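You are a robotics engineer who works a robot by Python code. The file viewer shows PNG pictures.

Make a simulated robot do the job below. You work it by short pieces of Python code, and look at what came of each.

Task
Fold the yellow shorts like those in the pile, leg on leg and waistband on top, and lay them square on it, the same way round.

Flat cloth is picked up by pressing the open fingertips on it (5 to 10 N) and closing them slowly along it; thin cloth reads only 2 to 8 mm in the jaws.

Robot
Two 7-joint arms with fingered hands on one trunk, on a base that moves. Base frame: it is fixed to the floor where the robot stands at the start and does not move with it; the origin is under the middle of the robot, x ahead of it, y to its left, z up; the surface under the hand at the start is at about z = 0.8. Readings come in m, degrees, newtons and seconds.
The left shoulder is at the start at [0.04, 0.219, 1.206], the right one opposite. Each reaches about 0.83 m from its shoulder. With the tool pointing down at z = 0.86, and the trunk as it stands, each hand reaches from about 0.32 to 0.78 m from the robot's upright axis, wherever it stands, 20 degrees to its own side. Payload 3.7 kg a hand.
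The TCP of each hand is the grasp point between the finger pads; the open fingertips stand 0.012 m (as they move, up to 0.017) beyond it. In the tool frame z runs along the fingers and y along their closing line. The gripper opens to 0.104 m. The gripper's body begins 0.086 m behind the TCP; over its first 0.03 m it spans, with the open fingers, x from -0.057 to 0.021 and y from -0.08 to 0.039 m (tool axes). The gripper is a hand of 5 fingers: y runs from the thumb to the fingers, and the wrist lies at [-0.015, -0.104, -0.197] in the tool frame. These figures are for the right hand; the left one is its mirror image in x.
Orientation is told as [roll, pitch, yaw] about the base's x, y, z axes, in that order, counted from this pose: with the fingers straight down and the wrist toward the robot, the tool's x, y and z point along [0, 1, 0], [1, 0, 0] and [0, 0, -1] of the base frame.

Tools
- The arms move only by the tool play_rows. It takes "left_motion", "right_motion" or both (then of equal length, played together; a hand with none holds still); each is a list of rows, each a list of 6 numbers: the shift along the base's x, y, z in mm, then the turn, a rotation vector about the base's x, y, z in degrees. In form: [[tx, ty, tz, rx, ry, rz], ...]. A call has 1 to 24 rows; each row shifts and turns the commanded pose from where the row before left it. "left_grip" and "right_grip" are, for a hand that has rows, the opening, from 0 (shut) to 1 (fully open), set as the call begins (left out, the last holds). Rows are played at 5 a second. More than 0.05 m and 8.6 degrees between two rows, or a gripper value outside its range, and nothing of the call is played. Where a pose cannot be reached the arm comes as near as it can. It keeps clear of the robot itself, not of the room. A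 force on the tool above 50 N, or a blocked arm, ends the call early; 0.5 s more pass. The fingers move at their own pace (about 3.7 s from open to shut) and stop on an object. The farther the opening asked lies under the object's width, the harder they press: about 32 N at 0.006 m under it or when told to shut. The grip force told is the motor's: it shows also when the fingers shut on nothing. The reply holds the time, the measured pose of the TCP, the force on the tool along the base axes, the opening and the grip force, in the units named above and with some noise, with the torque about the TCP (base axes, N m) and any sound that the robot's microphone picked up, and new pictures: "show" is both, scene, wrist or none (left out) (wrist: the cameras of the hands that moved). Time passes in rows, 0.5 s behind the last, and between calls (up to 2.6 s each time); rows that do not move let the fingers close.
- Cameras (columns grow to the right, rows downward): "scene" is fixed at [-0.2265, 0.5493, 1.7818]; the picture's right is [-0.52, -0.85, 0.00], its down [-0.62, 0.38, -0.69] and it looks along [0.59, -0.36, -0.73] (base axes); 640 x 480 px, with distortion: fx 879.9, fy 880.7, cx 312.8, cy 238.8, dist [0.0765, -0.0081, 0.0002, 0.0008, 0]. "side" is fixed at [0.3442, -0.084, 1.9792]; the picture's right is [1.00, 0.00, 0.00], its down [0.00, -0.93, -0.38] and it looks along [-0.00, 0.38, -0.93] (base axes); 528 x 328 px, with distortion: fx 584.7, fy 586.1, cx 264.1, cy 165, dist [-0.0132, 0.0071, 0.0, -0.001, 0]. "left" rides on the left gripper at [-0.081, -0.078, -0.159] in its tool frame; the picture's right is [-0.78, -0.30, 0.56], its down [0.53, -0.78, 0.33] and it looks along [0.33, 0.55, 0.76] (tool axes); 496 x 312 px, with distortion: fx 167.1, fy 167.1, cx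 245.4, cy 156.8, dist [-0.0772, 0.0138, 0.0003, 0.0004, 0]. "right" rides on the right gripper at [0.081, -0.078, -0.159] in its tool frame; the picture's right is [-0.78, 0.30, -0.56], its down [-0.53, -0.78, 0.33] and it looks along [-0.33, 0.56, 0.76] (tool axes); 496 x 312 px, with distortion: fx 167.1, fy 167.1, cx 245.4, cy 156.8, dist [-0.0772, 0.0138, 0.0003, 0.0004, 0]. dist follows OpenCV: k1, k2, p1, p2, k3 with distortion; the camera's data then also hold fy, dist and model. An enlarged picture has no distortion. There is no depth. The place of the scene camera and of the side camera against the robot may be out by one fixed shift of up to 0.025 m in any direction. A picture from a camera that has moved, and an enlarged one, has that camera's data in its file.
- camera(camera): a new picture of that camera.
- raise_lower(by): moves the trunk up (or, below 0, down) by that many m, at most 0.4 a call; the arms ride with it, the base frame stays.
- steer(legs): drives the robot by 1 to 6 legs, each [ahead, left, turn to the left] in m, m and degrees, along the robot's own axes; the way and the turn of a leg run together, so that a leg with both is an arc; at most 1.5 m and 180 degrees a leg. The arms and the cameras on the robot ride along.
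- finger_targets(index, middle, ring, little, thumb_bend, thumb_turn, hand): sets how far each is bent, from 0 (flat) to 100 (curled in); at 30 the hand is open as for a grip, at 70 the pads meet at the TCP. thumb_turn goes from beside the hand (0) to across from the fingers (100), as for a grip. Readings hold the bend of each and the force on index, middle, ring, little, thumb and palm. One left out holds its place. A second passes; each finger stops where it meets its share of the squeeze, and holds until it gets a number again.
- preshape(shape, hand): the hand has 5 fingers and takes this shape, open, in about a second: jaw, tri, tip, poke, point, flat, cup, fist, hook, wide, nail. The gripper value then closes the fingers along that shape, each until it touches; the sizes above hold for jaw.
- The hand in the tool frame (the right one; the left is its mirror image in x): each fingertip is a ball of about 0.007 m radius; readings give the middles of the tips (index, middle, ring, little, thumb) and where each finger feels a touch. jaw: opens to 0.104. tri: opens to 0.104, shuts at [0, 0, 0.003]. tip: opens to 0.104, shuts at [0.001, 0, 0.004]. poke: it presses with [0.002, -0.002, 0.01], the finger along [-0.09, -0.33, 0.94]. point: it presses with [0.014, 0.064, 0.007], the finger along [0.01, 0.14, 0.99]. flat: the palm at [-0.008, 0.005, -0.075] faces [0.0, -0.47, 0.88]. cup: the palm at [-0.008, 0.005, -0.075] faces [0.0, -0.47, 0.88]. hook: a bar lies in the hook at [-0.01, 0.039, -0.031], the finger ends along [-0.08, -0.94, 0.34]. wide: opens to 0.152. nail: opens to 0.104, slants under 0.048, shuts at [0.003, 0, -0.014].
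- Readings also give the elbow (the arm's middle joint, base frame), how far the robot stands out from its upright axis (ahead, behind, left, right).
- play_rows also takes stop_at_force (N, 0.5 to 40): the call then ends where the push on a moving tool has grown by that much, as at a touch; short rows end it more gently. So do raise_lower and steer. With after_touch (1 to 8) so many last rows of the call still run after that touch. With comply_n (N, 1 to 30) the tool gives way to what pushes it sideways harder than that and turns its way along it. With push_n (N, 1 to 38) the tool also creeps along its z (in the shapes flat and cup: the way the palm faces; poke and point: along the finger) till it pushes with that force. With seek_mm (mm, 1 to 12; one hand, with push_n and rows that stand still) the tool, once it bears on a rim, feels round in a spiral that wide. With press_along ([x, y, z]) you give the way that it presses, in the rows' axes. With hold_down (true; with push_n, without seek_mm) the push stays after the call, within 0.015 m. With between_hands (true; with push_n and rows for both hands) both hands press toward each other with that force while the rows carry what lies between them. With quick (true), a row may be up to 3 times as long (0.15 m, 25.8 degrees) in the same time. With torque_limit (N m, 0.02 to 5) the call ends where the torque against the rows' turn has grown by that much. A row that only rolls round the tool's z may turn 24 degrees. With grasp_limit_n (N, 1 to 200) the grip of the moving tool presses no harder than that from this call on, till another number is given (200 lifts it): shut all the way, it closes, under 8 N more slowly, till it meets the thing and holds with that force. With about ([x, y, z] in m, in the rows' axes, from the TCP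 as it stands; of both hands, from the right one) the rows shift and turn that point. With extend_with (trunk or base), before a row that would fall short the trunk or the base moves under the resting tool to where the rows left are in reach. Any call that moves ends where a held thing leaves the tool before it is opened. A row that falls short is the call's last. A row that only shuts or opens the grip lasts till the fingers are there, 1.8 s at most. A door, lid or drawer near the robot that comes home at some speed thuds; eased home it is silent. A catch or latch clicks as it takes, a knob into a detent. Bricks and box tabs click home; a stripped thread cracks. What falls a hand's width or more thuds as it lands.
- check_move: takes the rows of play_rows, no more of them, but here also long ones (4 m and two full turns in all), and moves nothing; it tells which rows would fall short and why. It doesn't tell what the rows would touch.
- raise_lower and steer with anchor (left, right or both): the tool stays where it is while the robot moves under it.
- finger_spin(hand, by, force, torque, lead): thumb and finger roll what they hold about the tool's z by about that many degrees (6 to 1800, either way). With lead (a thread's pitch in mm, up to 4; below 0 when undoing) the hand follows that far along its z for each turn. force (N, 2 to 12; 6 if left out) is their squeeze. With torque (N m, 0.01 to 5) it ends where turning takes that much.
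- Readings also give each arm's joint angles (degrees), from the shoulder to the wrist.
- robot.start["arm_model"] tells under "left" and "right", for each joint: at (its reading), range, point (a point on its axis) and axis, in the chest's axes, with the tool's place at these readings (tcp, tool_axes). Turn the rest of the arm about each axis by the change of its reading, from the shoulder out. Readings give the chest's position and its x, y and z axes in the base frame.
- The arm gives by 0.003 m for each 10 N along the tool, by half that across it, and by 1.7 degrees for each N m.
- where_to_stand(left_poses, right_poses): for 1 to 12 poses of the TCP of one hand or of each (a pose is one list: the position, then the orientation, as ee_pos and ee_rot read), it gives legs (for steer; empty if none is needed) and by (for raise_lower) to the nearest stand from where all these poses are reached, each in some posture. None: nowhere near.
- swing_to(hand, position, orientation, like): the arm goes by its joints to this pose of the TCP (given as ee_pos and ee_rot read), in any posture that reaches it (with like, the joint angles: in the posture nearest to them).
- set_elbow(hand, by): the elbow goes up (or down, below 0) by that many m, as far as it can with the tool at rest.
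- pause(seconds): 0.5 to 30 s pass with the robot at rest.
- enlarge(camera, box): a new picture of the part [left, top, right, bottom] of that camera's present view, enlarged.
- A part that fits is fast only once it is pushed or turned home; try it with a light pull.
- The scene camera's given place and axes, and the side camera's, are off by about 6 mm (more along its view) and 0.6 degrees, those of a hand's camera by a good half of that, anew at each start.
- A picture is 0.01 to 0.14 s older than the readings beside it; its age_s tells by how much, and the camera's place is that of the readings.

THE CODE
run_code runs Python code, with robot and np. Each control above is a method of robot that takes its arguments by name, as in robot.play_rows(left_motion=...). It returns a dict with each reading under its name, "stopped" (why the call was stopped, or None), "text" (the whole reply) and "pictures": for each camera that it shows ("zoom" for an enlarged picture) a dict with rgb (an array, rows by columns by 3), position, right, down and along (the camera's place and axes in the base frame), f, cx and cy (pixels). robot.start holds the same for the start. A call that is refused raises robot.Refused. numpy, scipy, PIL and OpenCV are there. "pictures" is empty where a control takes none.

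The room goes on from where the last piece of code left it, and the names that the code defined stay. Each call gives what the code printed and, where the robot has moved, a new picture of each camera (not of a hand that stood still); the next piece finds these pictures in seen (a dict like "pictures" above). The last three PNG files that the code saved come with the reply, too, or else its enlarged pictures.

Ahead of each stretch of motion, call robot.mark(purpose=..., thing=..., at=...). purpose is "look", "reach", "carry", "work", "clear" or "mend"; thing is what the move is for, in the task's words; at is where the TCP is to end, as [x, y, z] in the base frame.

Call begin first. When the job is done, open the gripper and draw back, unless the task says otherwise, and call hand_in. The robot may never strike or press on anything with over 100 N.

Request:
begin()

```text
The code runs in /workdir/runs/start0.
t: 0.0
left_ee_pos: [0.3472, 0.4444, 1.0925]
left_ee_rot: [0.0, 0.2, 0.1]
left_ft_force: [0.0, 0.0, 0.0]
left_ft_torque: [0.0, 0.0, 0.0]
left_finger_gap: 0.1037
left_finger_force: 0.1
left_shape: jaw
left_bend: [30.0, 30.0, 30.0, 30.0, 30.0, 97.0]
left_finger forces: [0.0, 0.0, 0.0, 0.0, 0.0, 0.0]
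left_fingertips: [[-0.0065, 0.0584, 0.0029], [0.0118, 0.0598, 0.0044], [0.0281, 0.0595, 0.0005], [0.0433, 0.0568, -0.0182], [0.0004, -0.0592, 0.0024]]
left_joint angles: [-16.3, 68.9, 51.8, 123.8, 77.7, -94.3, 16.6]
left_elbow: [0.0239, 0.521, 1.1069]
right_ee_pos: [0.4629, 0.0026, 0.9816]
right_ee_rot: [0.0, -0.1, -0.2]
right_ft_force: [0.0, 0.0, 0.0]
right_ft_torque: [0.0, 0.0, 0.0]
right_finger_gap: 0.1037
right_finger_force: 0.1
right_shape: jaw
right_bend: [30.0, 30.0, 30.0, 30.0, 30.0, 97.0]
right_finger forces: [0.0, 0.0, 0.0, 0.0, 0.0, 0.0]
right_fingertips: [[0.0064, 0.058, 0.0035], [-0.0114, 0.0588, 0.0039], [-0.0283, 0.0593, -0.0004], [-0.0428, 0.0569, -0.0185], [-0.0004, -0.0592, 0.0016]]
right_joint angles: [38.0, -4.0, -39.0, 111.3, -2.8, -114.5, 38.2]
right_elbow: [0.2469, -0.1841, 0.967]
trunk travel left (down, up): [-0.443, 0.029]
robot x, y, heading: [0.0009, 0.0018, -0.2]
stands out: [0.54, 0.31, 0.59, 0.28]
chest position: [0.0016, 0.0029, 1.2051]
chest axes: [[1.0, 0.0, -0.0012], [0.0, 1.0, -0.0023], [0.0012, 0.0023, 1.0]]
at 0 s; pictures: scene, right, left, side
```

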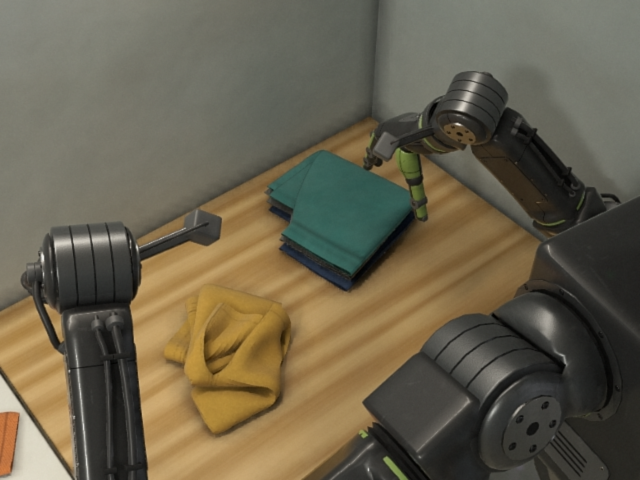

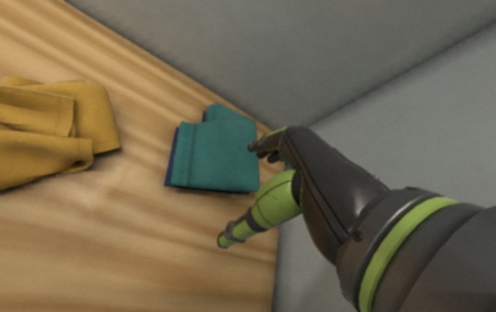

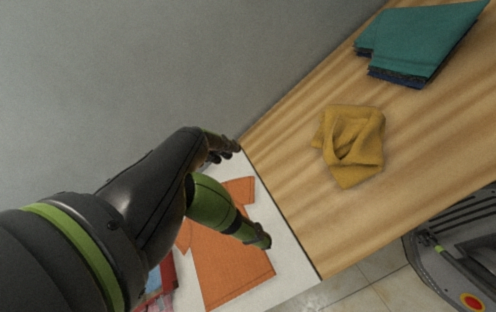

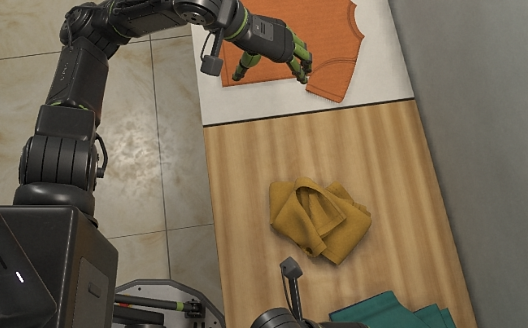

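```python
from PIL import Image
import cv2
print(robot.start.keys())
for k,p in robot.start['pictures'].items():
    print(k,{a:b for a,b in p.items() if a!='rgb'})
def zoom(cam,box,name):
    r=robot.enlarge(camera=cam,box=box)
    p=r['pictures']['zoom']
    Image.fromarray(p['rgb']).save(name)
    print(name,p['rgb'].shape,{a:b for a,b in p.items() if a!='rgb'})
    return p
z1=zoom('scene',[250,135,440,300],'z1.png')
z2=zoom('scene',[140,270,320,450],'z2.png')
z3=zoom('side',[250,160,390,280],'z3.png')
print(robot.start['arm_model'])
```

```text
dict_keys(['stopped', 'text', 't', 'left_ee_pos', 'left_ee_rot', 'left_ft_force', 'left_ft_torque', 'left_finger_gap', 'left_finger_force', 'left_shape', 'left_bend', 'left_finger forces', 'left_fingertips', 'left_joint angles', 'left_elbow', 'right_ee_pos', 'right_ee_rot', 'right_ft_force', 'right_ft_torque', 'right_finger_gap', 'right_finger_force', 'right_shape', 'right_bend', 'right_finger forces', 'right_fingertips', 'right_joint angles', 'right_elbow', 'trunk travel left (down, up)', 'robot x, y, heading', 'stands out', 'chest position', 'chest axes', 'pictures', 'arm_model'])
scene {'position': array([-0.2265,  0.5493,  1.7818]), 'right': array([-0.519 , -0.8548,  0.    ]), 'down': array([-0.6209,  0.377 , -0.6872]), 'along': array([ 0.5874, -0.3567, -0.7264]), 'f': 879.9, 'cx': 312.8, 'cy': 238.8, 'fy': 880.7, 'dist': array([ 0.0765, -0.0081,  0.0002,  0.0008,  0.    ]), 'model': 'radial', 'age_s': 0.101}
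right {'position': array([0.3844, 0.0842, 1.14  ]), 'right': array([ 0.2915, -0.7774,  0.5574]), 'down': array([-0.7785, -0.5314, -0.334 ]), 'along': array([ 0.5559, -0.3366, -0.7601]), 'f': 167.1, 'cx': 245.4, 'cy': 156.8, 'fy': 167.1, 'dist': array([-0.0772,  0.0138,  0.0003,  0.0004,  0.    ]), 'model': 'radial', 'age_s': 0.096}
left {'position': array([0.2691, 0.3622, 1.2512]), 'right': array([-0.2969, -0.7771, -0.555 ]), 'down': array([-0.7789,  0.5332, -0.3299]), 'along': array([ 0.5523,  0.3343, -0.7637]), 'f': 167.1, 'cx': 245.4, 'cy': 156.8, 'fy': 167.1, 'dist': array([-0.0772,  0.0138,  0.0003,  0.0004,  0.    ]), 'model': 'radial', 'age_s': 0.089}
side {'position': array([ 0.3442, -0.084 ,  1.9792]), 'right': array([1.    , 0.0029, 0.    ]), 'down': array([ 0.0027, -0.9253, -0.3792]), 'along': array([-0.0011,  0.3792, -0.9253]), 'f': 584.7, 'cx': 264.1, 'cy': 165.0, 'fy': 586.1, 'dist': array([-0.0132,  0.0071,  0.    , -0.001 ,  0.    ]), 'model': 'radial', 'age_s': 0.101}
z1.png (480, 640, 3) {'position': array([-0.2265,  0.5493,  1.7818]), 'right': array([-0.519 , -0.8548,  0.    ]), 'down': array([-0.6209,  0.377 , -0.6872]), 'along': array([ 0.5874, -0.3567, -0.7264]), 'f': 2564.5, 'cx': 226.4, 'cy': 301.7, 'age_s': 0.101}
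z2.png (480, 640, 3) {'position': array([-0.2265,  0.5493,  1.7818]), 'right': array([-0.519 , -0.8548,  0.    ]), 'down': array([-0.6209,  0.377 , -0.6872]), 'along': array([ 0.5874, -0.3567, -0.7264]), 'f': 2359.6, 'cx': 541.3, 'cy': -83.4, 'age_s': 0.101}
z3.png (328, 528, 3) {'position': array([ 0.3442, -0.084 ,  1.9792]), 'right': array([1.    , 0.0029, 0.    ]), 'down': array([ 0.0027, -0.9253, -0.3792]), 'along': array([-0.0011,  0.3792, -0.9253]), 'f': 1602.4, 'cx': 110.4, 'cy': 13.5, 'age_s': 0.101}
{'left': {'at': [-16.33, 68.86, 51.81, 123.82, 77.68, -94.32, 16.56], 'range': [[-66.0, 170.0], [-23.0, 147.0], [-147.0, 147.0], [2.0, 144.0], [-164.0, 164.0], [-115.0, 115.0], [-172.0, 172.0]], 'point': [[0.0385, 0.1479, 0.001], [0.0385, 0.2164, 0.0011], [0.0289, 0.3052, -0.0316], [0.0225, 0.5181, -0.0974], [0.0971, 0.5101, -0.0379], [0.2405, 0.4533, 0.0881], [0.2735, 0.4536, 0.0441]], 'axis': [[0.0, -1.0, -0.0023], [0.96, 0.0006, -0.2799], [0.101, -0.9335, 0.3442], [0.5931, -0.2213, -0.7741], [-0.7198, 0.285, -0.633], [-0.2258, -0.9584, -0.1747], [-0.6003, -0.0044, 0.7998]], 'slides': [False, False, False, False, False, False, False], 'tcp': [0.3446, 0.4393, -0.1094], 'tool_axes': [[-0.0022, 1.0, 0.0038], [1.0, 0.0023, -0.0019], [-0.0019, 0.0038, -1.0]]}, 'right': {'at': [38.04, -4.03, -38.98, 111.27, -2.85, -114.48, 38.16], 'range': [[-66.0, 170.0], [-23.0, 147.0], [-147.0, 147.0], [2.0, 144.0], [-164.0, 164.0], [-115.0, 115.0], [-172.0, 172.0]], 'point': [[0.0385, -0.1534, 0.0003], [0.0385, -0.2219, 0.0001], [0.0971, -0.2151, -0.0745], [0.2455, -0.1865, -0.2385], [0.2913, -0.1284, -0.1776], [0.3553, -0.0174, -0.0252], [0.3886, -0.0173, -0.069]], 'axis': [[0.0, -1.0, -0.0023], [-0.7868, 0.0014, -0.6172], [0.6156, 0.072, -0.7847], [0.5286, -0.7762, 0.3435], [0.3212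, 0.5575, 0.7655], [0.489, -0.7899, 0.3701], [0.605, 0.0014, -0.7962]], 'slides': [False, False, False, False, False, False, False], 'tcp': [0.4606, -0.0019, -0.222], 'tool_axes': [[0.0039, 1.0, 0.0047], [1.0, -0.0039, 0.004], [0.004, 0.0047, -1.0]]}}
at 0 s; pictures: z1.png, z2.png, z3.png
```

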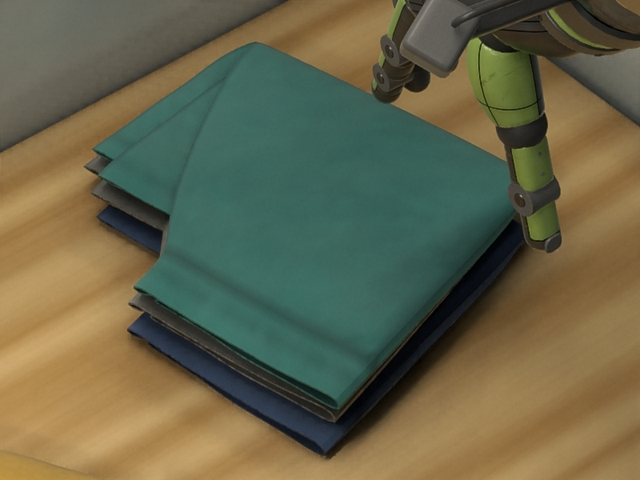

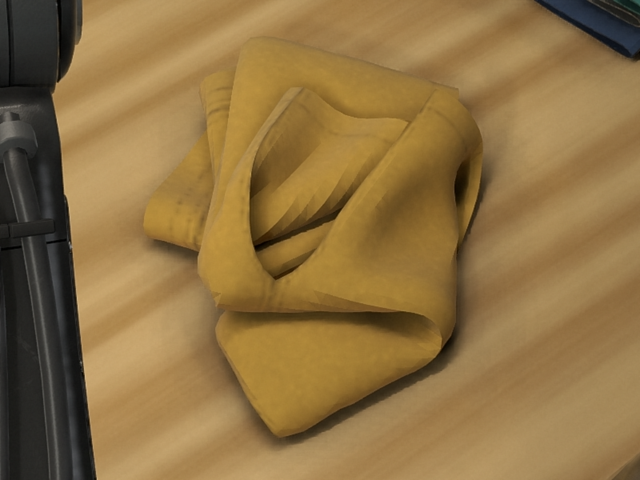

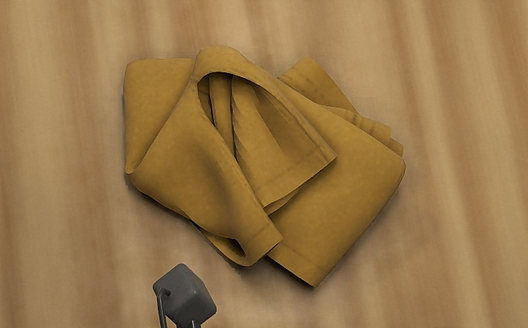

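```python
def proj(p,P):
    P=np.atleast_2d(np.array(P,float)); d=P-p['position']
    x=d@p['right']; y=d@p['down']; z=d@p['along']
    x=x/z; y=y/z
    if 'dist' in p and p['dist'] is not None:
        k1,k2,p1,p2,k3=p['dist']; r2=x*x+y*y
        s=1+k1*r2+k2*r2**2+k3*r2**3
        x,y=x*s+2*p1*x*y+p2*(r2+2*x*x), y*s+p1*(r2+2*y*y)+2*p2*x*y
    return np.stack([p['f']*x+p['cx'],p.get('fy',p['f'])*y+p['cy']],1), z
def ray(p,uv):
    K=np.array([[p['f'],0,p['cx']],[0,p.get('fy',p['f']),p['cy']],[0,0,1.]])
    D=np.array(p['dist'],float) if 'dist' in p and p['dist'] is not None else np.zeros(5)
    n=cv2.undistortPointsIter(np.array(uv,float).reshape(-1,1,2),K,D,None,None,(3,100,1e-9)).reshape(-1,2)
    d=n[:,:1]*p['right']+n[:,1:]*p['down']+p['along']
    return d/np.linalg.norm(d,axis=1,keepdims=True)
def onz(p,uv,z=0.8):
    d=ray(p,uv); t=(z-p['position'][2])/d[:,2]
    return p['position']+d*t[:,None]
def tri(*pairs):
    A=np.zeros((3,3)); b=np.zeros(3); L=[]
    for p,uv in pairs:
        d=ray(p,[uv])[0]; M=np.eye(3)-np.outer(d,d); A+=M; b+=M@p['position']; L.append((M,p['position']))
    X=np.linalg.solve(A,b)
    return X.round(4),[round(float(np.linalg.norm(M@(X-o))),4) for M,o in L]
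def ortho(p,xr,yr,z=0.8,s=1000,name=None,grid=0.05):
    # up = +x, left = +y
    xs=np.arange(xr[1],xr[0],-1/s); ys=np.arange(yr[1],yr[0],-1/s)
    Y,X=np.meshgrid(ys,xs); P=np.stack([X.ravel(),Y.ravel(),np.full(X.size,z)],1)
    uv,d=proj(p,P)
    dd=P-p['position']; rr=np.hypot(dd@p['right'],dd@p['down'])/d
    uv[(d<=0)|(rr>2.3)]=-10
    im=cv2.remap(p['rgb'],uv[:,0].reshape(X.shape).astype('f4'),uv[:,1].reshape(X.shape).astype('f4'),cv2.INTER_CUBIC)
    im=np.ascontiguousarray(im)
    if grid:
        ov=im.copy()
        for gx in np.arange(np.ceil(xr[0]/grid)*grid,xr[1],grid):
            r=int(round((xr[1]-gx)*s)); cv2.line(ov,(0,r),(im.shape[1],r),(255,255,255),1)
        for gy in np.arange(np.ceil(yr[0]/grid)*grid,yr[1],grid):
            c=int(round((yr[1]-gy)*s)); cv2.line(ov,(c,0),(c,im.shape[0]),(255,255,255),1)
        im=cv2.addWeighted(ov,0.25,im,0.75,0)
        for gx in np.arange(np.ceil(xr[0]/grid)*grid,xr[1],grid):
            r=int(round((xr[1]-gx)*s)); cv2.putText(im,'%.2f'%gx,(2,r-2),0,0.4,(255,255,255),1)
        for gy in np.arange(np.ceil(yr[0]/grid)*grid,yr[1],grid):
            c=int(round((yr[1]-gy)*s)); cv2.putText(im,'%.2f'%gy,(c+2,12),0,0.4,(255,255,255),1)
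    if name: Image.fromarray(im).save(name)
    return im
S0=robot.start['pictures']
a=ortho(S0['scene'],(0.15,0.9),(-0.45,0.8),name='o1.png',s=900)
b=ortho(S0['side'],(0.15,0.9),(-0.45,0.8),name='o2.png',s=900)
b=ortho(S0['right'],(0.15,0.9),(-0.45,0.8),name='o3.png',s=900)
```

```text
at 0 s; pictures: o1.png, o2.png, o3.png
```

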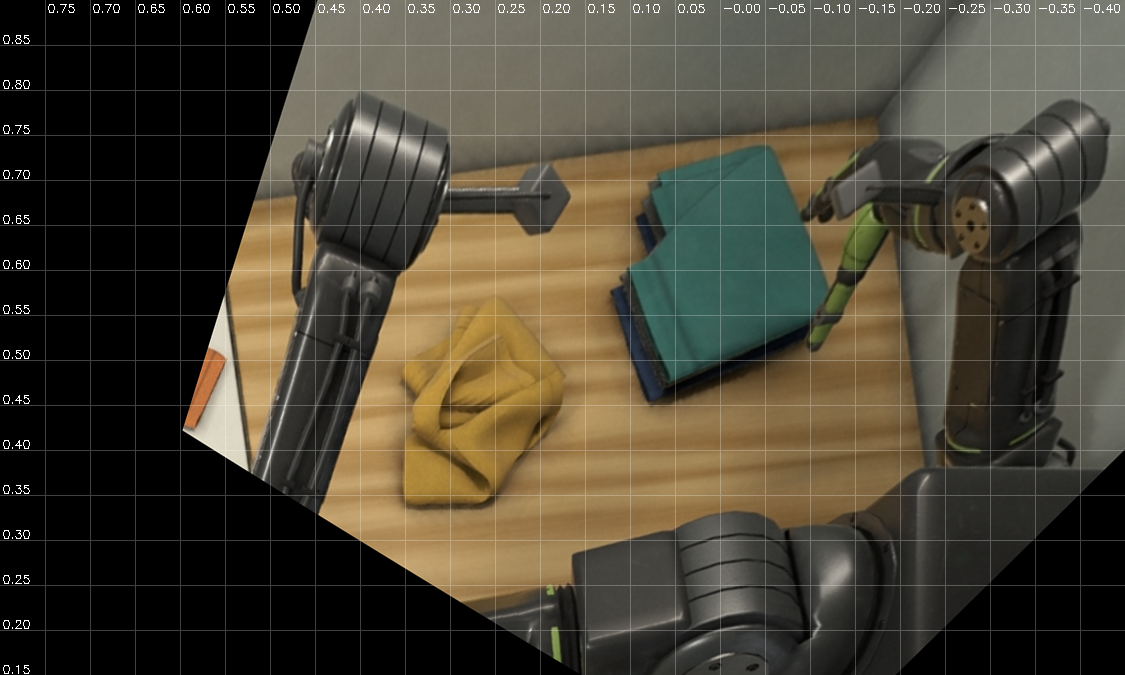

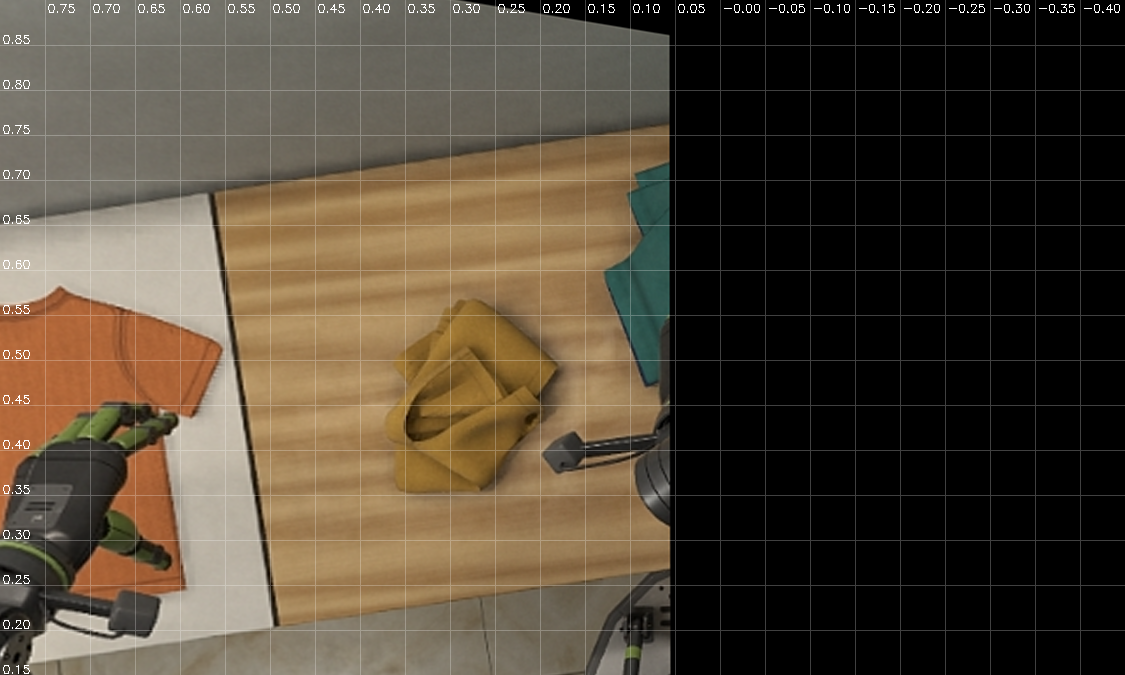

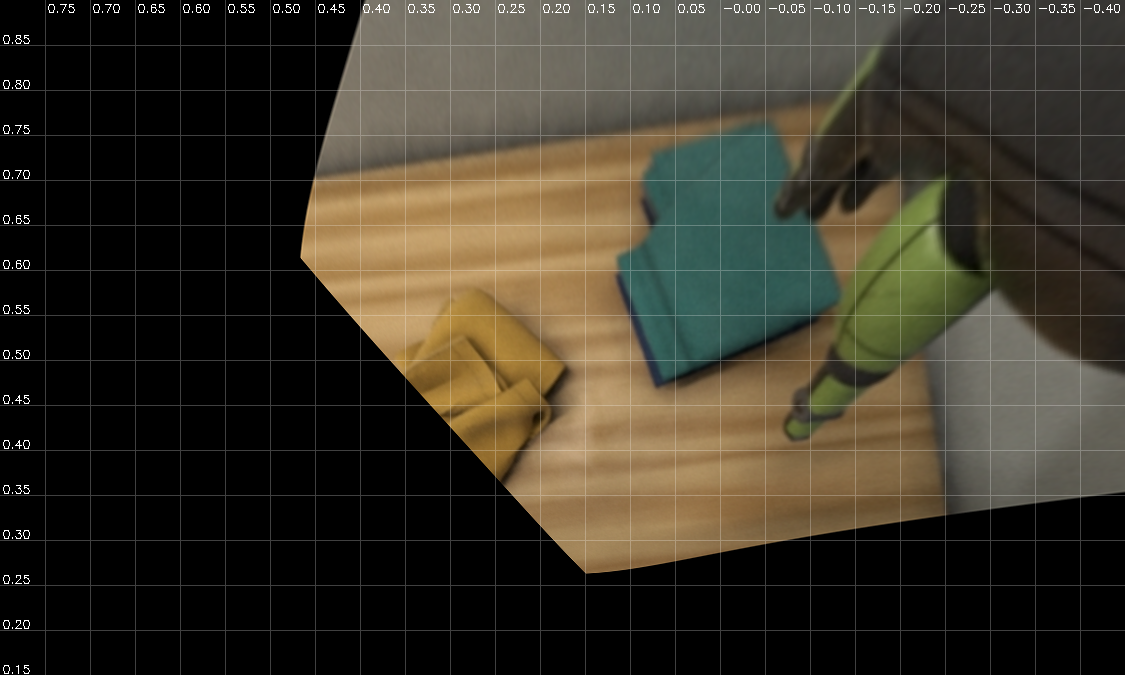

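```python
z4=zoom('scene',[258,145,350,235],'z4.png')
z5=zoom('scene',[270,205,400,300],'z5.png')
z6=zoom('side',[320,270,470,328],'z6.png')
```

```text
z4.png (480, 640, 3) {'position': array([-0.2265,  0.5493,  1.7818]), 'right': array([-0.519 , -0.8548,  0.    ]), 'down': array([-0.6209,  0.377 , -0.6872]), 'along': array([ 0.5874, -0.3567, -0.7264]), 'f': 4697.7, 'cx': 366.8, 'cy': 500.0, 'age_s': 0.101}
z5.png (480, 640, 3) {'position': array([-0.2265,  0.5493,  1.7818]), 'right': array([-0.519 , -0.8548,  0.    ]), 'down': array([-0.6209,  0.377 , -0.6872]), 'along': array([ 0.5874, -0.3567, -0.7264]), 'f': 4333.3, 'cx': 210.8, 'cy': 172.5, 'age_s': 0.101}
z6.png (328, 528, 3) {'position': array([ 0.3442, -0.084 ,  1.9792]), 'right': array([1.    , 0.0029, 0.    ]), 'down': array([ 0.0027, -0.9253, -0.3792]), 'along': array([-0.0011,  0.3792, -0.9253]), 'f': 2048.8, 'cx': -196.1, 'cy': -253.6, 'age_s': 0.101}
at 0 s; pictures: z4.png, z5.png, z6.png
```

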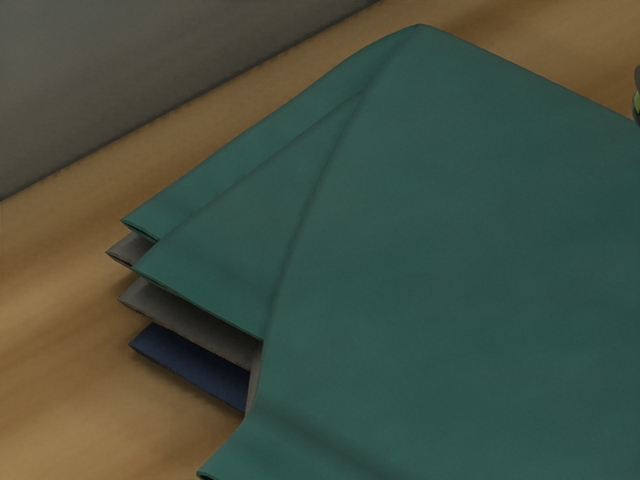

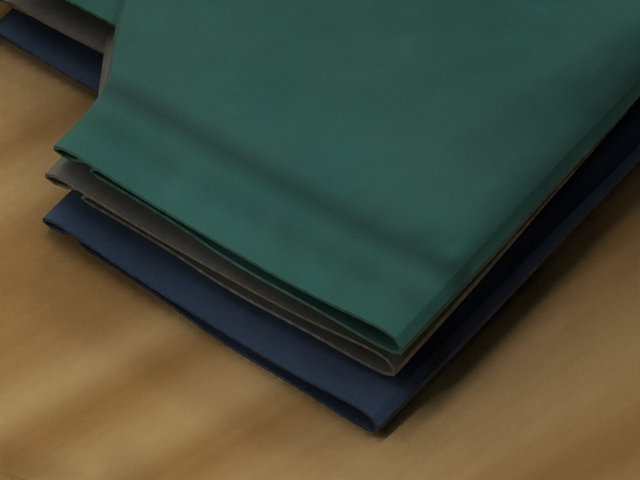

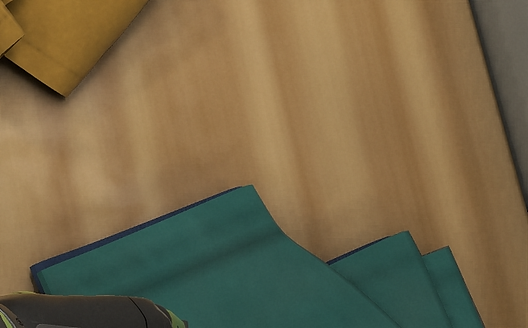

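```python
z7=zoom('scene',[158,278,262,382],'z7.png')
z8=zoom('scene',[195,280,299,384],'z8.png')
z9=zoom('side',[262,172,378,270],'z9.png')
Image.fromarray(z9['rgb']).resize((1056,656),Image.LANCZOS).save('z9.png')
```

```text
z7.png (480, 640, 3) {'position': array([-0.2265,  0.5493,  1.7818]), 'right': array([-0.519 , -0.8548,  0.    ]), 'down': array([-0.6209,  0.377 , -0.6872]), 'along': array([ 0.5874, -0.3567, -0.7264]), 'f': 4072.1, 'cx': 794.6, 'cy': -180.9, 'age_s': 0.101}
z8.png (480, 640, 3) {'position': array([-0.2265,  0.5493,  1.7818]), 'right': array([-0.519 , -0.8548,  0.    ]), 'down': array([-0.6209,  0.377 , -0.6872]), 'along': array([ 0.5874, -0.3567, -0.7264]), 'f': 4075.3, 'cx': 624.5, 'cy': -190.5, 'age_s': 0.101}
z9.png (328, 528, 3) {'position': array([ 0.3442, -0.084 ,  1.9792]), 'right': array([1.    , 0.0029, 0.    ]), 'down': array([ 0.0027, -0.9253, -0.3792]), 'along': array([-0.0011,  0.3792, -0.9253]), 'f': 1962.3, 'cx': 76.0, 'cy': -23.6, 'age_s': 0.101}
at 0 s; pictures: z7.png, z8.png, z9.png
```

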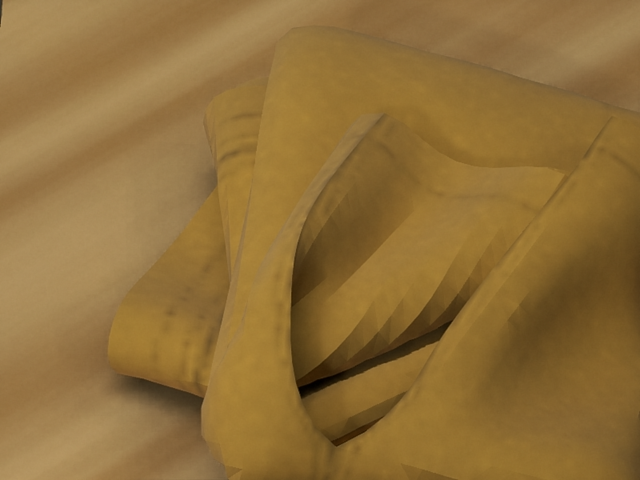

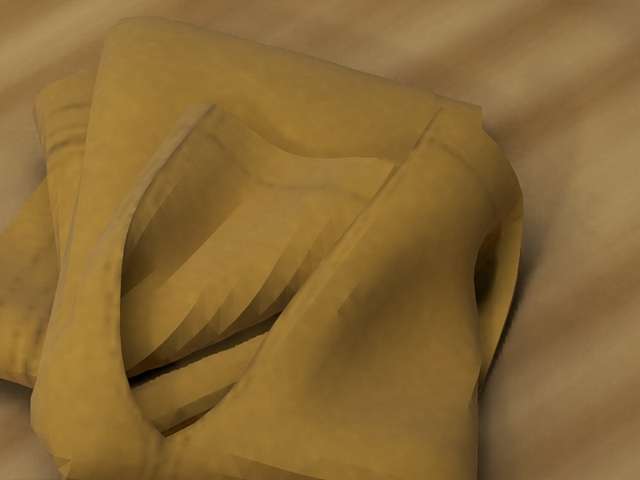

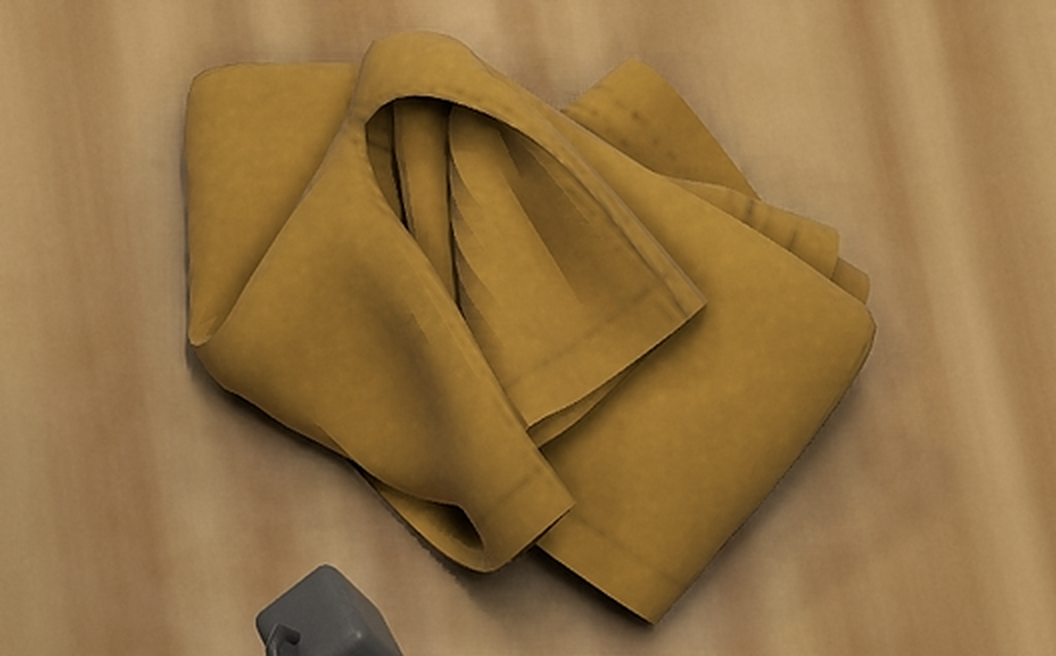

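```python
from scipy.spatial.transform import Rotation as Rot
R0=np.array([[0,1,0],[1,0,0],[0,0,-1.]]).T
def Rm(rpy): return Rot.from_euler('xyz',rpy,degrees=True).as_matrix()@R0
def tips(r,h): return np.array(r[h+'_ee_pos'])+np.array(r[h+'_fingertips'])@Rm(r[h+'_ee_rot']).T
st=robot.start
def overlay(p,P,name,sc=1,col=(255,0,0)):
    im=cv2.resize(p['rgb'],None,fx=sc,fy=sc,interpolation=cv2.INTER_CUBIC)
    uv,z=proj(p,P)
    for (u,v),zz in zip(uv,z):
        cv2.circle(im,(int(round((u+.5)*sc-.5)),int(round((v+.5)*sc-.5))),int(0.007*p['f']/zz*sc),col,1)
    Image.fromarray(im).save(name); return uv
za=zoom('scene',[345,135,455,235],'za.png')
print(overlay(za,tips(st,'right'),'za.png'))
zb=zoom('side',[215,20,325,100],'zb.png')
print(overlay(zb,tips(st,'left'),'zb.png',2))
zc=zoom('left',[170,110,290,270],'zc.png')
print(overlay(zc,tips(st,'left'),'zc.png',2))
print(tips(st,'right'),tips(st,'left'))
```

```text
za.png (480, 640, 3) {'position': array([-0.2265,  0.5493,  1.7818]), 'right': array([-0.519 , -0.8548,  0.    ]), 'down': array([-0.6209,  0.377 , -0.6872]), 'along': array([ 0.5874, -0.3567, -0.7264]), 'f': 4232.2, 'cx': -98.6, 'cy': 498.0, 'age_s': 0.101}
[[159.41313005  95.47021102]
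 [209.26996672  73.92752884]
 [257.5810361   41.88726844]
 [307.92564903 -18.56396394]
 [419.14053389 326.89501166]]
zb.png (328, 528, 3) {'position': array([ 0.3442, -0.084 ,  1.9792]), 'right': array([1.    , 0.0029, 0.    ]), 'down': array([ 0.0027, -0.9253, -0.3792]), 'along': array([-0.0011,  0.3792, -0.9253]), 'f': 2401.8, 'cx': 239.5, 'cy': 594.8, 'age_s': 0.101}
[[387.4696489  252.76363863]
 [389.57535782 217.36344865]
 [388.57880694 179.76285516]
 [384.10625309 125.26442881]
 [111.13764688 237.27462387]]
zc.png (312, 496, 3) {'position': array([0.2691, 0.3622, 1.2512]), 'right': array([-0.2969, -0.7771, -0.555 ]), 'down': array([-0.7789,  0.5332, -0.3299]), 'along': array([ 0.5523,  0.3343, -0.7637]), 'f': 312.1, 'cx': 278.7, 'cy': 89.2, 'age_s': 0.089}
[[265.29814785  71.77386713]
 [247.23228819  84.7264862 ]
 [227.934956    94.94562644]
 [195.68663742 100.79828549]
 [316.6804372  248.95157181]]
[[ 0.52092801  0.00879748  0.97820123]
 [ 0.52166657 -0.0090052   0.97780263]
 [ 0.52210006 -0.02590682  0.9821035 ]
 [ 0.51961788 -0.04039824  1.00019928]
 [ 0.40370185  0.00240664  0.97989668]] [[0.40560078 0.43800192 1.08939616]
 [0.40696359 0.45630433 1.08789129]
 [0.40664876 0.4726038  1.09179231]
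 [0.40398752 0.48779918 1.11050162]
 [0.28799138 0.44469666 1.09030666]]
at 0 s; pictures: za.png, zb.png, zc.png
```

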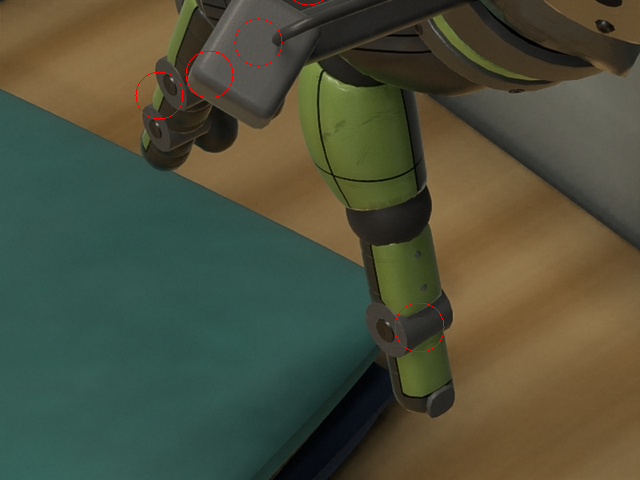

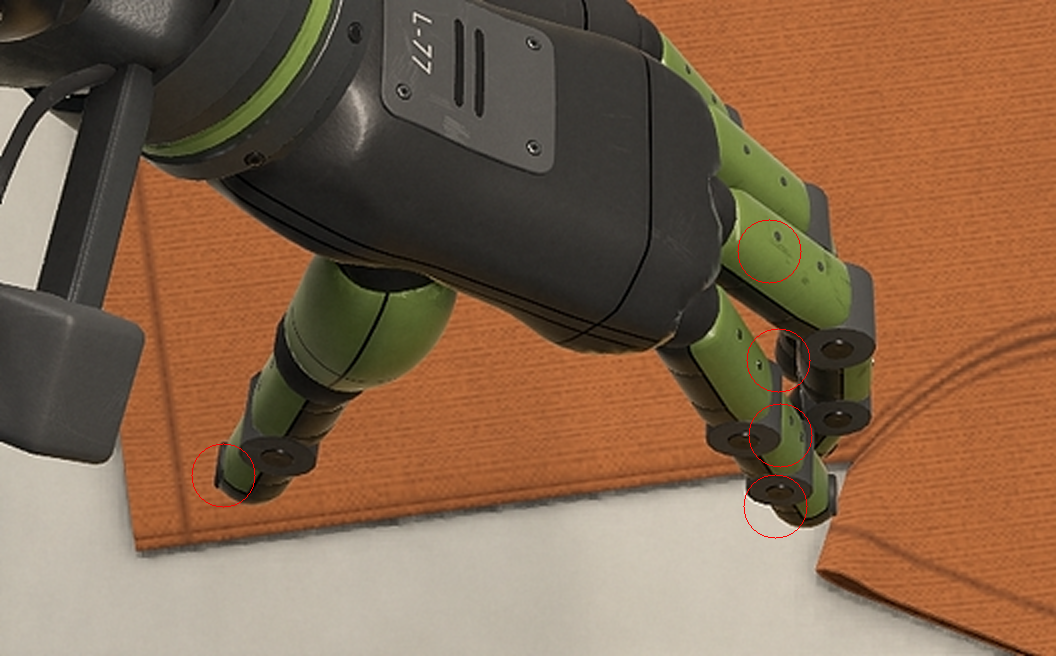

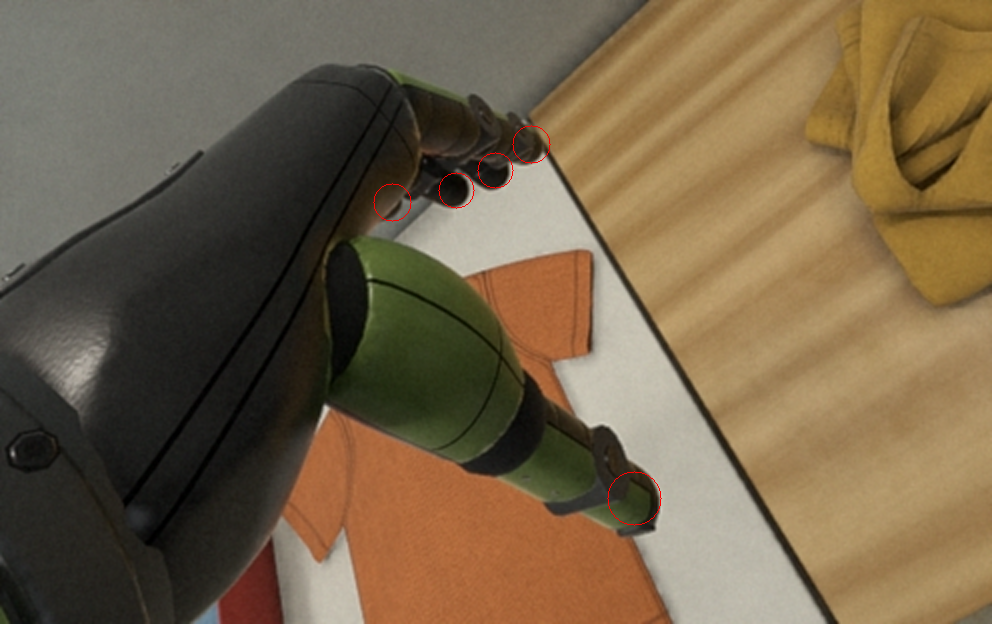

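```python
zd=zoom('left',[300,0,496,200],'zd.png'); Image.fromarray(zd['rgb']).resize((992,624),Image.LANCZOS).save('zd.png')
ze=zoom('right',[150,95,275,205],'ze.png'); Image.fromarray(ze['rgb']).resize((992,624),Image.LANCZOS).save('ze.png')
zf=zoom('right',[0,65,135,200],'zf.png'); Image.fromarray(zf['rgb']).resize((992,624),Image.LANCZOS).save('zf.png')
```

```text
zd.png (312, 496, 3) {'position': array([0.2691, 0.3622, 1.2512]), 'right': array([-0.2969, -0.7771, -0.555 ]), 'down': array([-0.7789,  0.5332, -0.3299]), 'along': array([ 0.5523,  0.3343, -0.7637]), 'f': 233.6, 'cx': 100.5, 'cy': 244.1, 'age_s': 0.089}
ze.png (312, 496, 3) {'position': array([0.3844, 0.0842, 1.14  ]), 'right': array([ 0.2915, -0.7774,  0.5574]), 'down': array([-0.7785, -0.5314, -0.334 ]), 'along': array([ 0.5559, -0.3366, -0.7601]), 'f': 457.0, 'cx': 342.2, 'cy': 175.4, 'age_s': 0.096}
zf.png (312, 496, 3) {'position': array([0.3844, 0.0842, 1.14  ]), 'right': array([ 0.2915, -0.7774,  0.5574]), 'down': array([-0.7785, -0.5314, -0.334 ]), 'along': array([ 0.5559, -0.3366, -0.7601]), 'f': 343.8, 'cx': 581.7, 'cy': 212.1, 'age_s': 0.096}
at 0 s; pictures: zd.png, ze.png, zf.png
```

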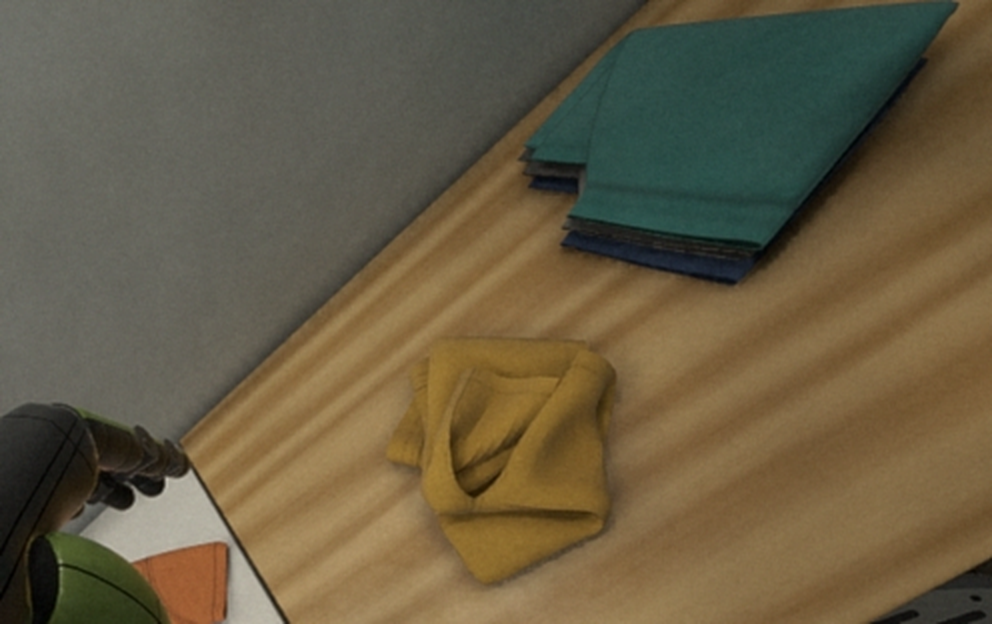

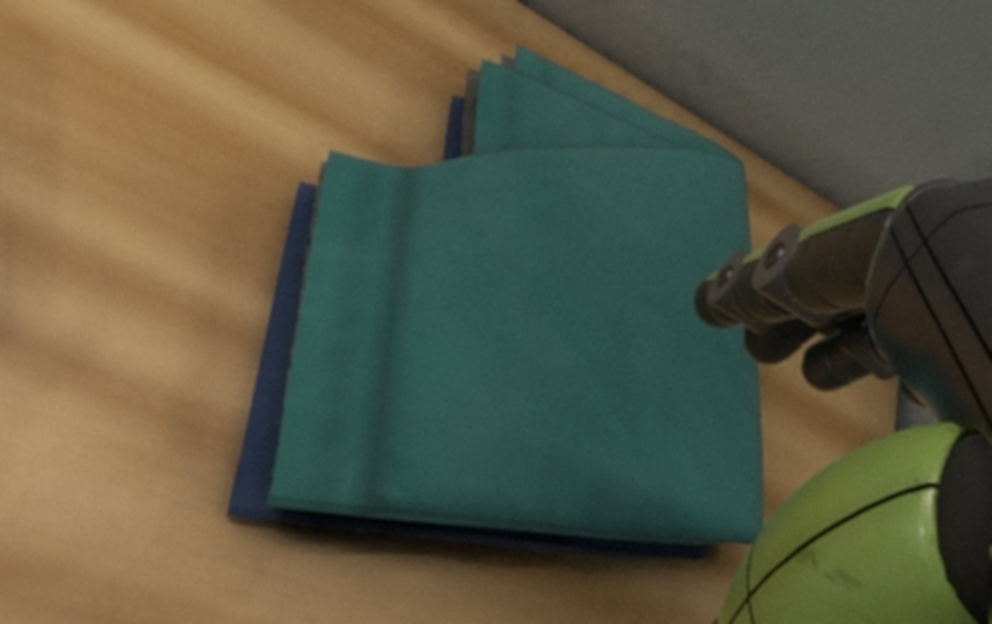

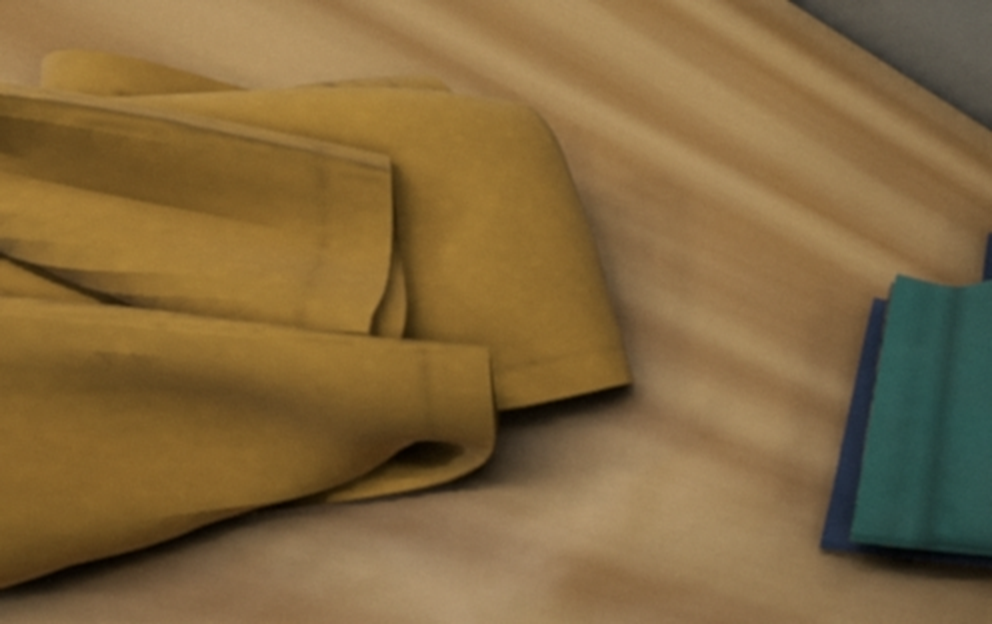

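```python
from scipy.optimize import least_squares
h=lambda u,v:((u+.5)/2-.5,(v+.5)/2-.5)
obs={
'leg1_in':[('side',z9,h(706,302)),('scene',z8,(213,104)),('left',zd,h(474,368)),('right',zf,h(390,157))],
'leg2_in':[('side',z9,h(574,507)),('scene',z8,(443,108)),('right',zf,h(489,348))],
'leg_out':[('side',z9,h(655,624)),('scene',z8,(481,107)),('right',zf,h(631,384)),('left',zd,h(586,341))],
'pw_far':[('side',z6,(253,185)),('scene',z5,(53,148)),('right',ze,h(331,151)),('left',zd,h(570,213))],
'pl1':[('side',z6,(409,231)),('scene',z4,(131,268)),('right',ze,h(484,60)),('left',zd,h(529,157))],
'pl2':[('side',z6,(449,246)),('scene',z4,(122,220)),('right',ze,h(518,46)),('left',zd,h(524,145))],
'navy_near':[('side',z6,(30,268)),('scene',z5,(380,430)),('right',ze,h(229,516)),('left',zd,h(738,282))],
'navy_far':[('scene',z5,(43,220)),('right',ze,h(301,183)),('left',zd,h(561,244))],
'pw_near':[('scene',z5,(402,348)),('right',ze,h(269,503)),('left',zd,h(763,248))],
'pf_far':[('scene',z4,(420,24)),('right',ze,h(742,160)),('left',zd,h(634,29))],
'pf_near':[('right',ze,h(762,540)),('left',zd,h(957,3))],
'tab_far':[('side',S0['side'],(413.5,98)),('left',zd,h(180,441))],
'tab_near':[('side',S0['side'],(202.5,126)),('left',S0['left'],(321.5,281))],
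}
tR=tips(st,'right'); tL=tips(st,'left')
known=[('scene',za,(165,146),tR[0]),('scene',za,(216,128),tR[1]),('scene',za,(420,386),tR[4]),
       ('side',zb,h(803,498),tL[0]),('side',zb,h(250,472),tL[4])]
cams=['scene','side','left','right']
def corr(p,c):
    q=dict(p); Rr=Rot.from_rotvec(c[3:]).as_matrix()
    q['position']=p['position']+c[:3]
    for k in('right','down','along'): q[k]=Rr@p[k]
    return q
names=list(obs)
X0=np.array([tri(*[(p,uv) for _,p,uv in obs[n]])[0] for n in names])
def res(x):
    C={c:x[6*i:6*i+6] for i,c in enumerate(cams)}; X=x[24:].reshape(-1,3); r=[]
    for n,P in zip(names,X):
        for c,p,uv in obs[n]:
            u,z=proj(corr(p,C[c]),P); r+=list((u[0]-uv)*z[0]/p['f']/0.0012)
    for c,p,uv,P in known:
        u,z=proj(corr(p,C[c]),P); r+=list((u[0]-uv)*z[0]/p['f']/0.003)
    for c in cams:
        s=(0.014,0.008) if c in('scene','side') else (0.004,0.007)
        r+=list(C[c][:3]/s[0])+list(C[c][3:]/s[1])
    return np.array(r)
sol=least_squares(res,np.r_[np.zeros(24),X0.ravel()])
CC={c:sol.x[6*i:6*i+6] for i,c in enumerate(cams)}
for c in cams: print(c,CC[c][:3].round(4),np.degrees(CC[c][3:]).round(2))
PT=dict(zip(names,sol.x[24:].reshape(-1,3)))
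for n in names: print(n,PT[n].round(4))
print(np.abs(sol.fun).max(), sol.fun.std())
```

```text
scene [-0.0011 -0.0028  0.015 ] [ 0.01 -0.18  0.29]
side [-0.0057 -0.0033  0.0084] [-0.25  0.04 -0.05]
left [ 0.0016 -0.001   0.003 ] [-0.17  0.11 -0.49]
right [-0.0023  0.0021  0.0008] [ 0.11 -0.1   0.22]
leg1_in [0.5014 0.2561 0.856 ]
leg2_in [0.4621 0.1962 0.8561]
leg_out [0.4883 0.1705 0.8128]
pw_far [0.5867 0.1146 0.8413]
pl1 [0.672  0.0899 0.8386]
pl2 [0.693  0.0815 0.8365]
navy_near [0.4655 0.0739 0.805 ]
navy_far [0.5887 0.1192 0.8082]
pw_near [0.4667 0.0668 0.8352]
pf_far [ 0.7169 -0.0364  0.8438]
pf_near [ 0.5463 -0.1115  0.8366]
tab_far [0.6774 0.5547 0.8099]
tab_near [0.1942 0.5037 0.7669]
1.615730412337032 0.4979614066128129
at 0 s; pictures: none, as the robot has not moved
```

```python
def fix(p,cam): return corr(p,CC[cam]) if cam in('scene','side') else p
def zoom(cam,box,name,sc=1,gain=1.0):
    r=robot.enlarge(camera=cam,box=[int(round(b)) for b in box])
    p=fix(r['pictures']['zoom'],cam)
    if sc!=1:
        p=dict(p); p['rgb']=cv2.resize(p['rgb'],None,fx=sc,fy=sc,interpolation=cv2.INTER_LANCZOS4)
        p['f']*=sc; p['cx']=(p['cx']+.5)*sc-.5; p['cy']=(p['cy']+.5)*sc-.5
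    im=p['rgb']
    if gain!=1: im=np.clip(im.astype(float)*gain,0,255).astype('u1')
    if name: Image.fromarray(im).save(name)
    return p
w1=zoom('scene',[150,290,230,375],'w1.png',2,1.4)
w2=zoom('side',[305,168,385,228],'w2.png',2,1.4)
w3=zoom('left',[300,98,350,168],'w3.png',2,1.4)
```

```text
at 0 s; pictures: w1.png, w2.png, w3.png
```

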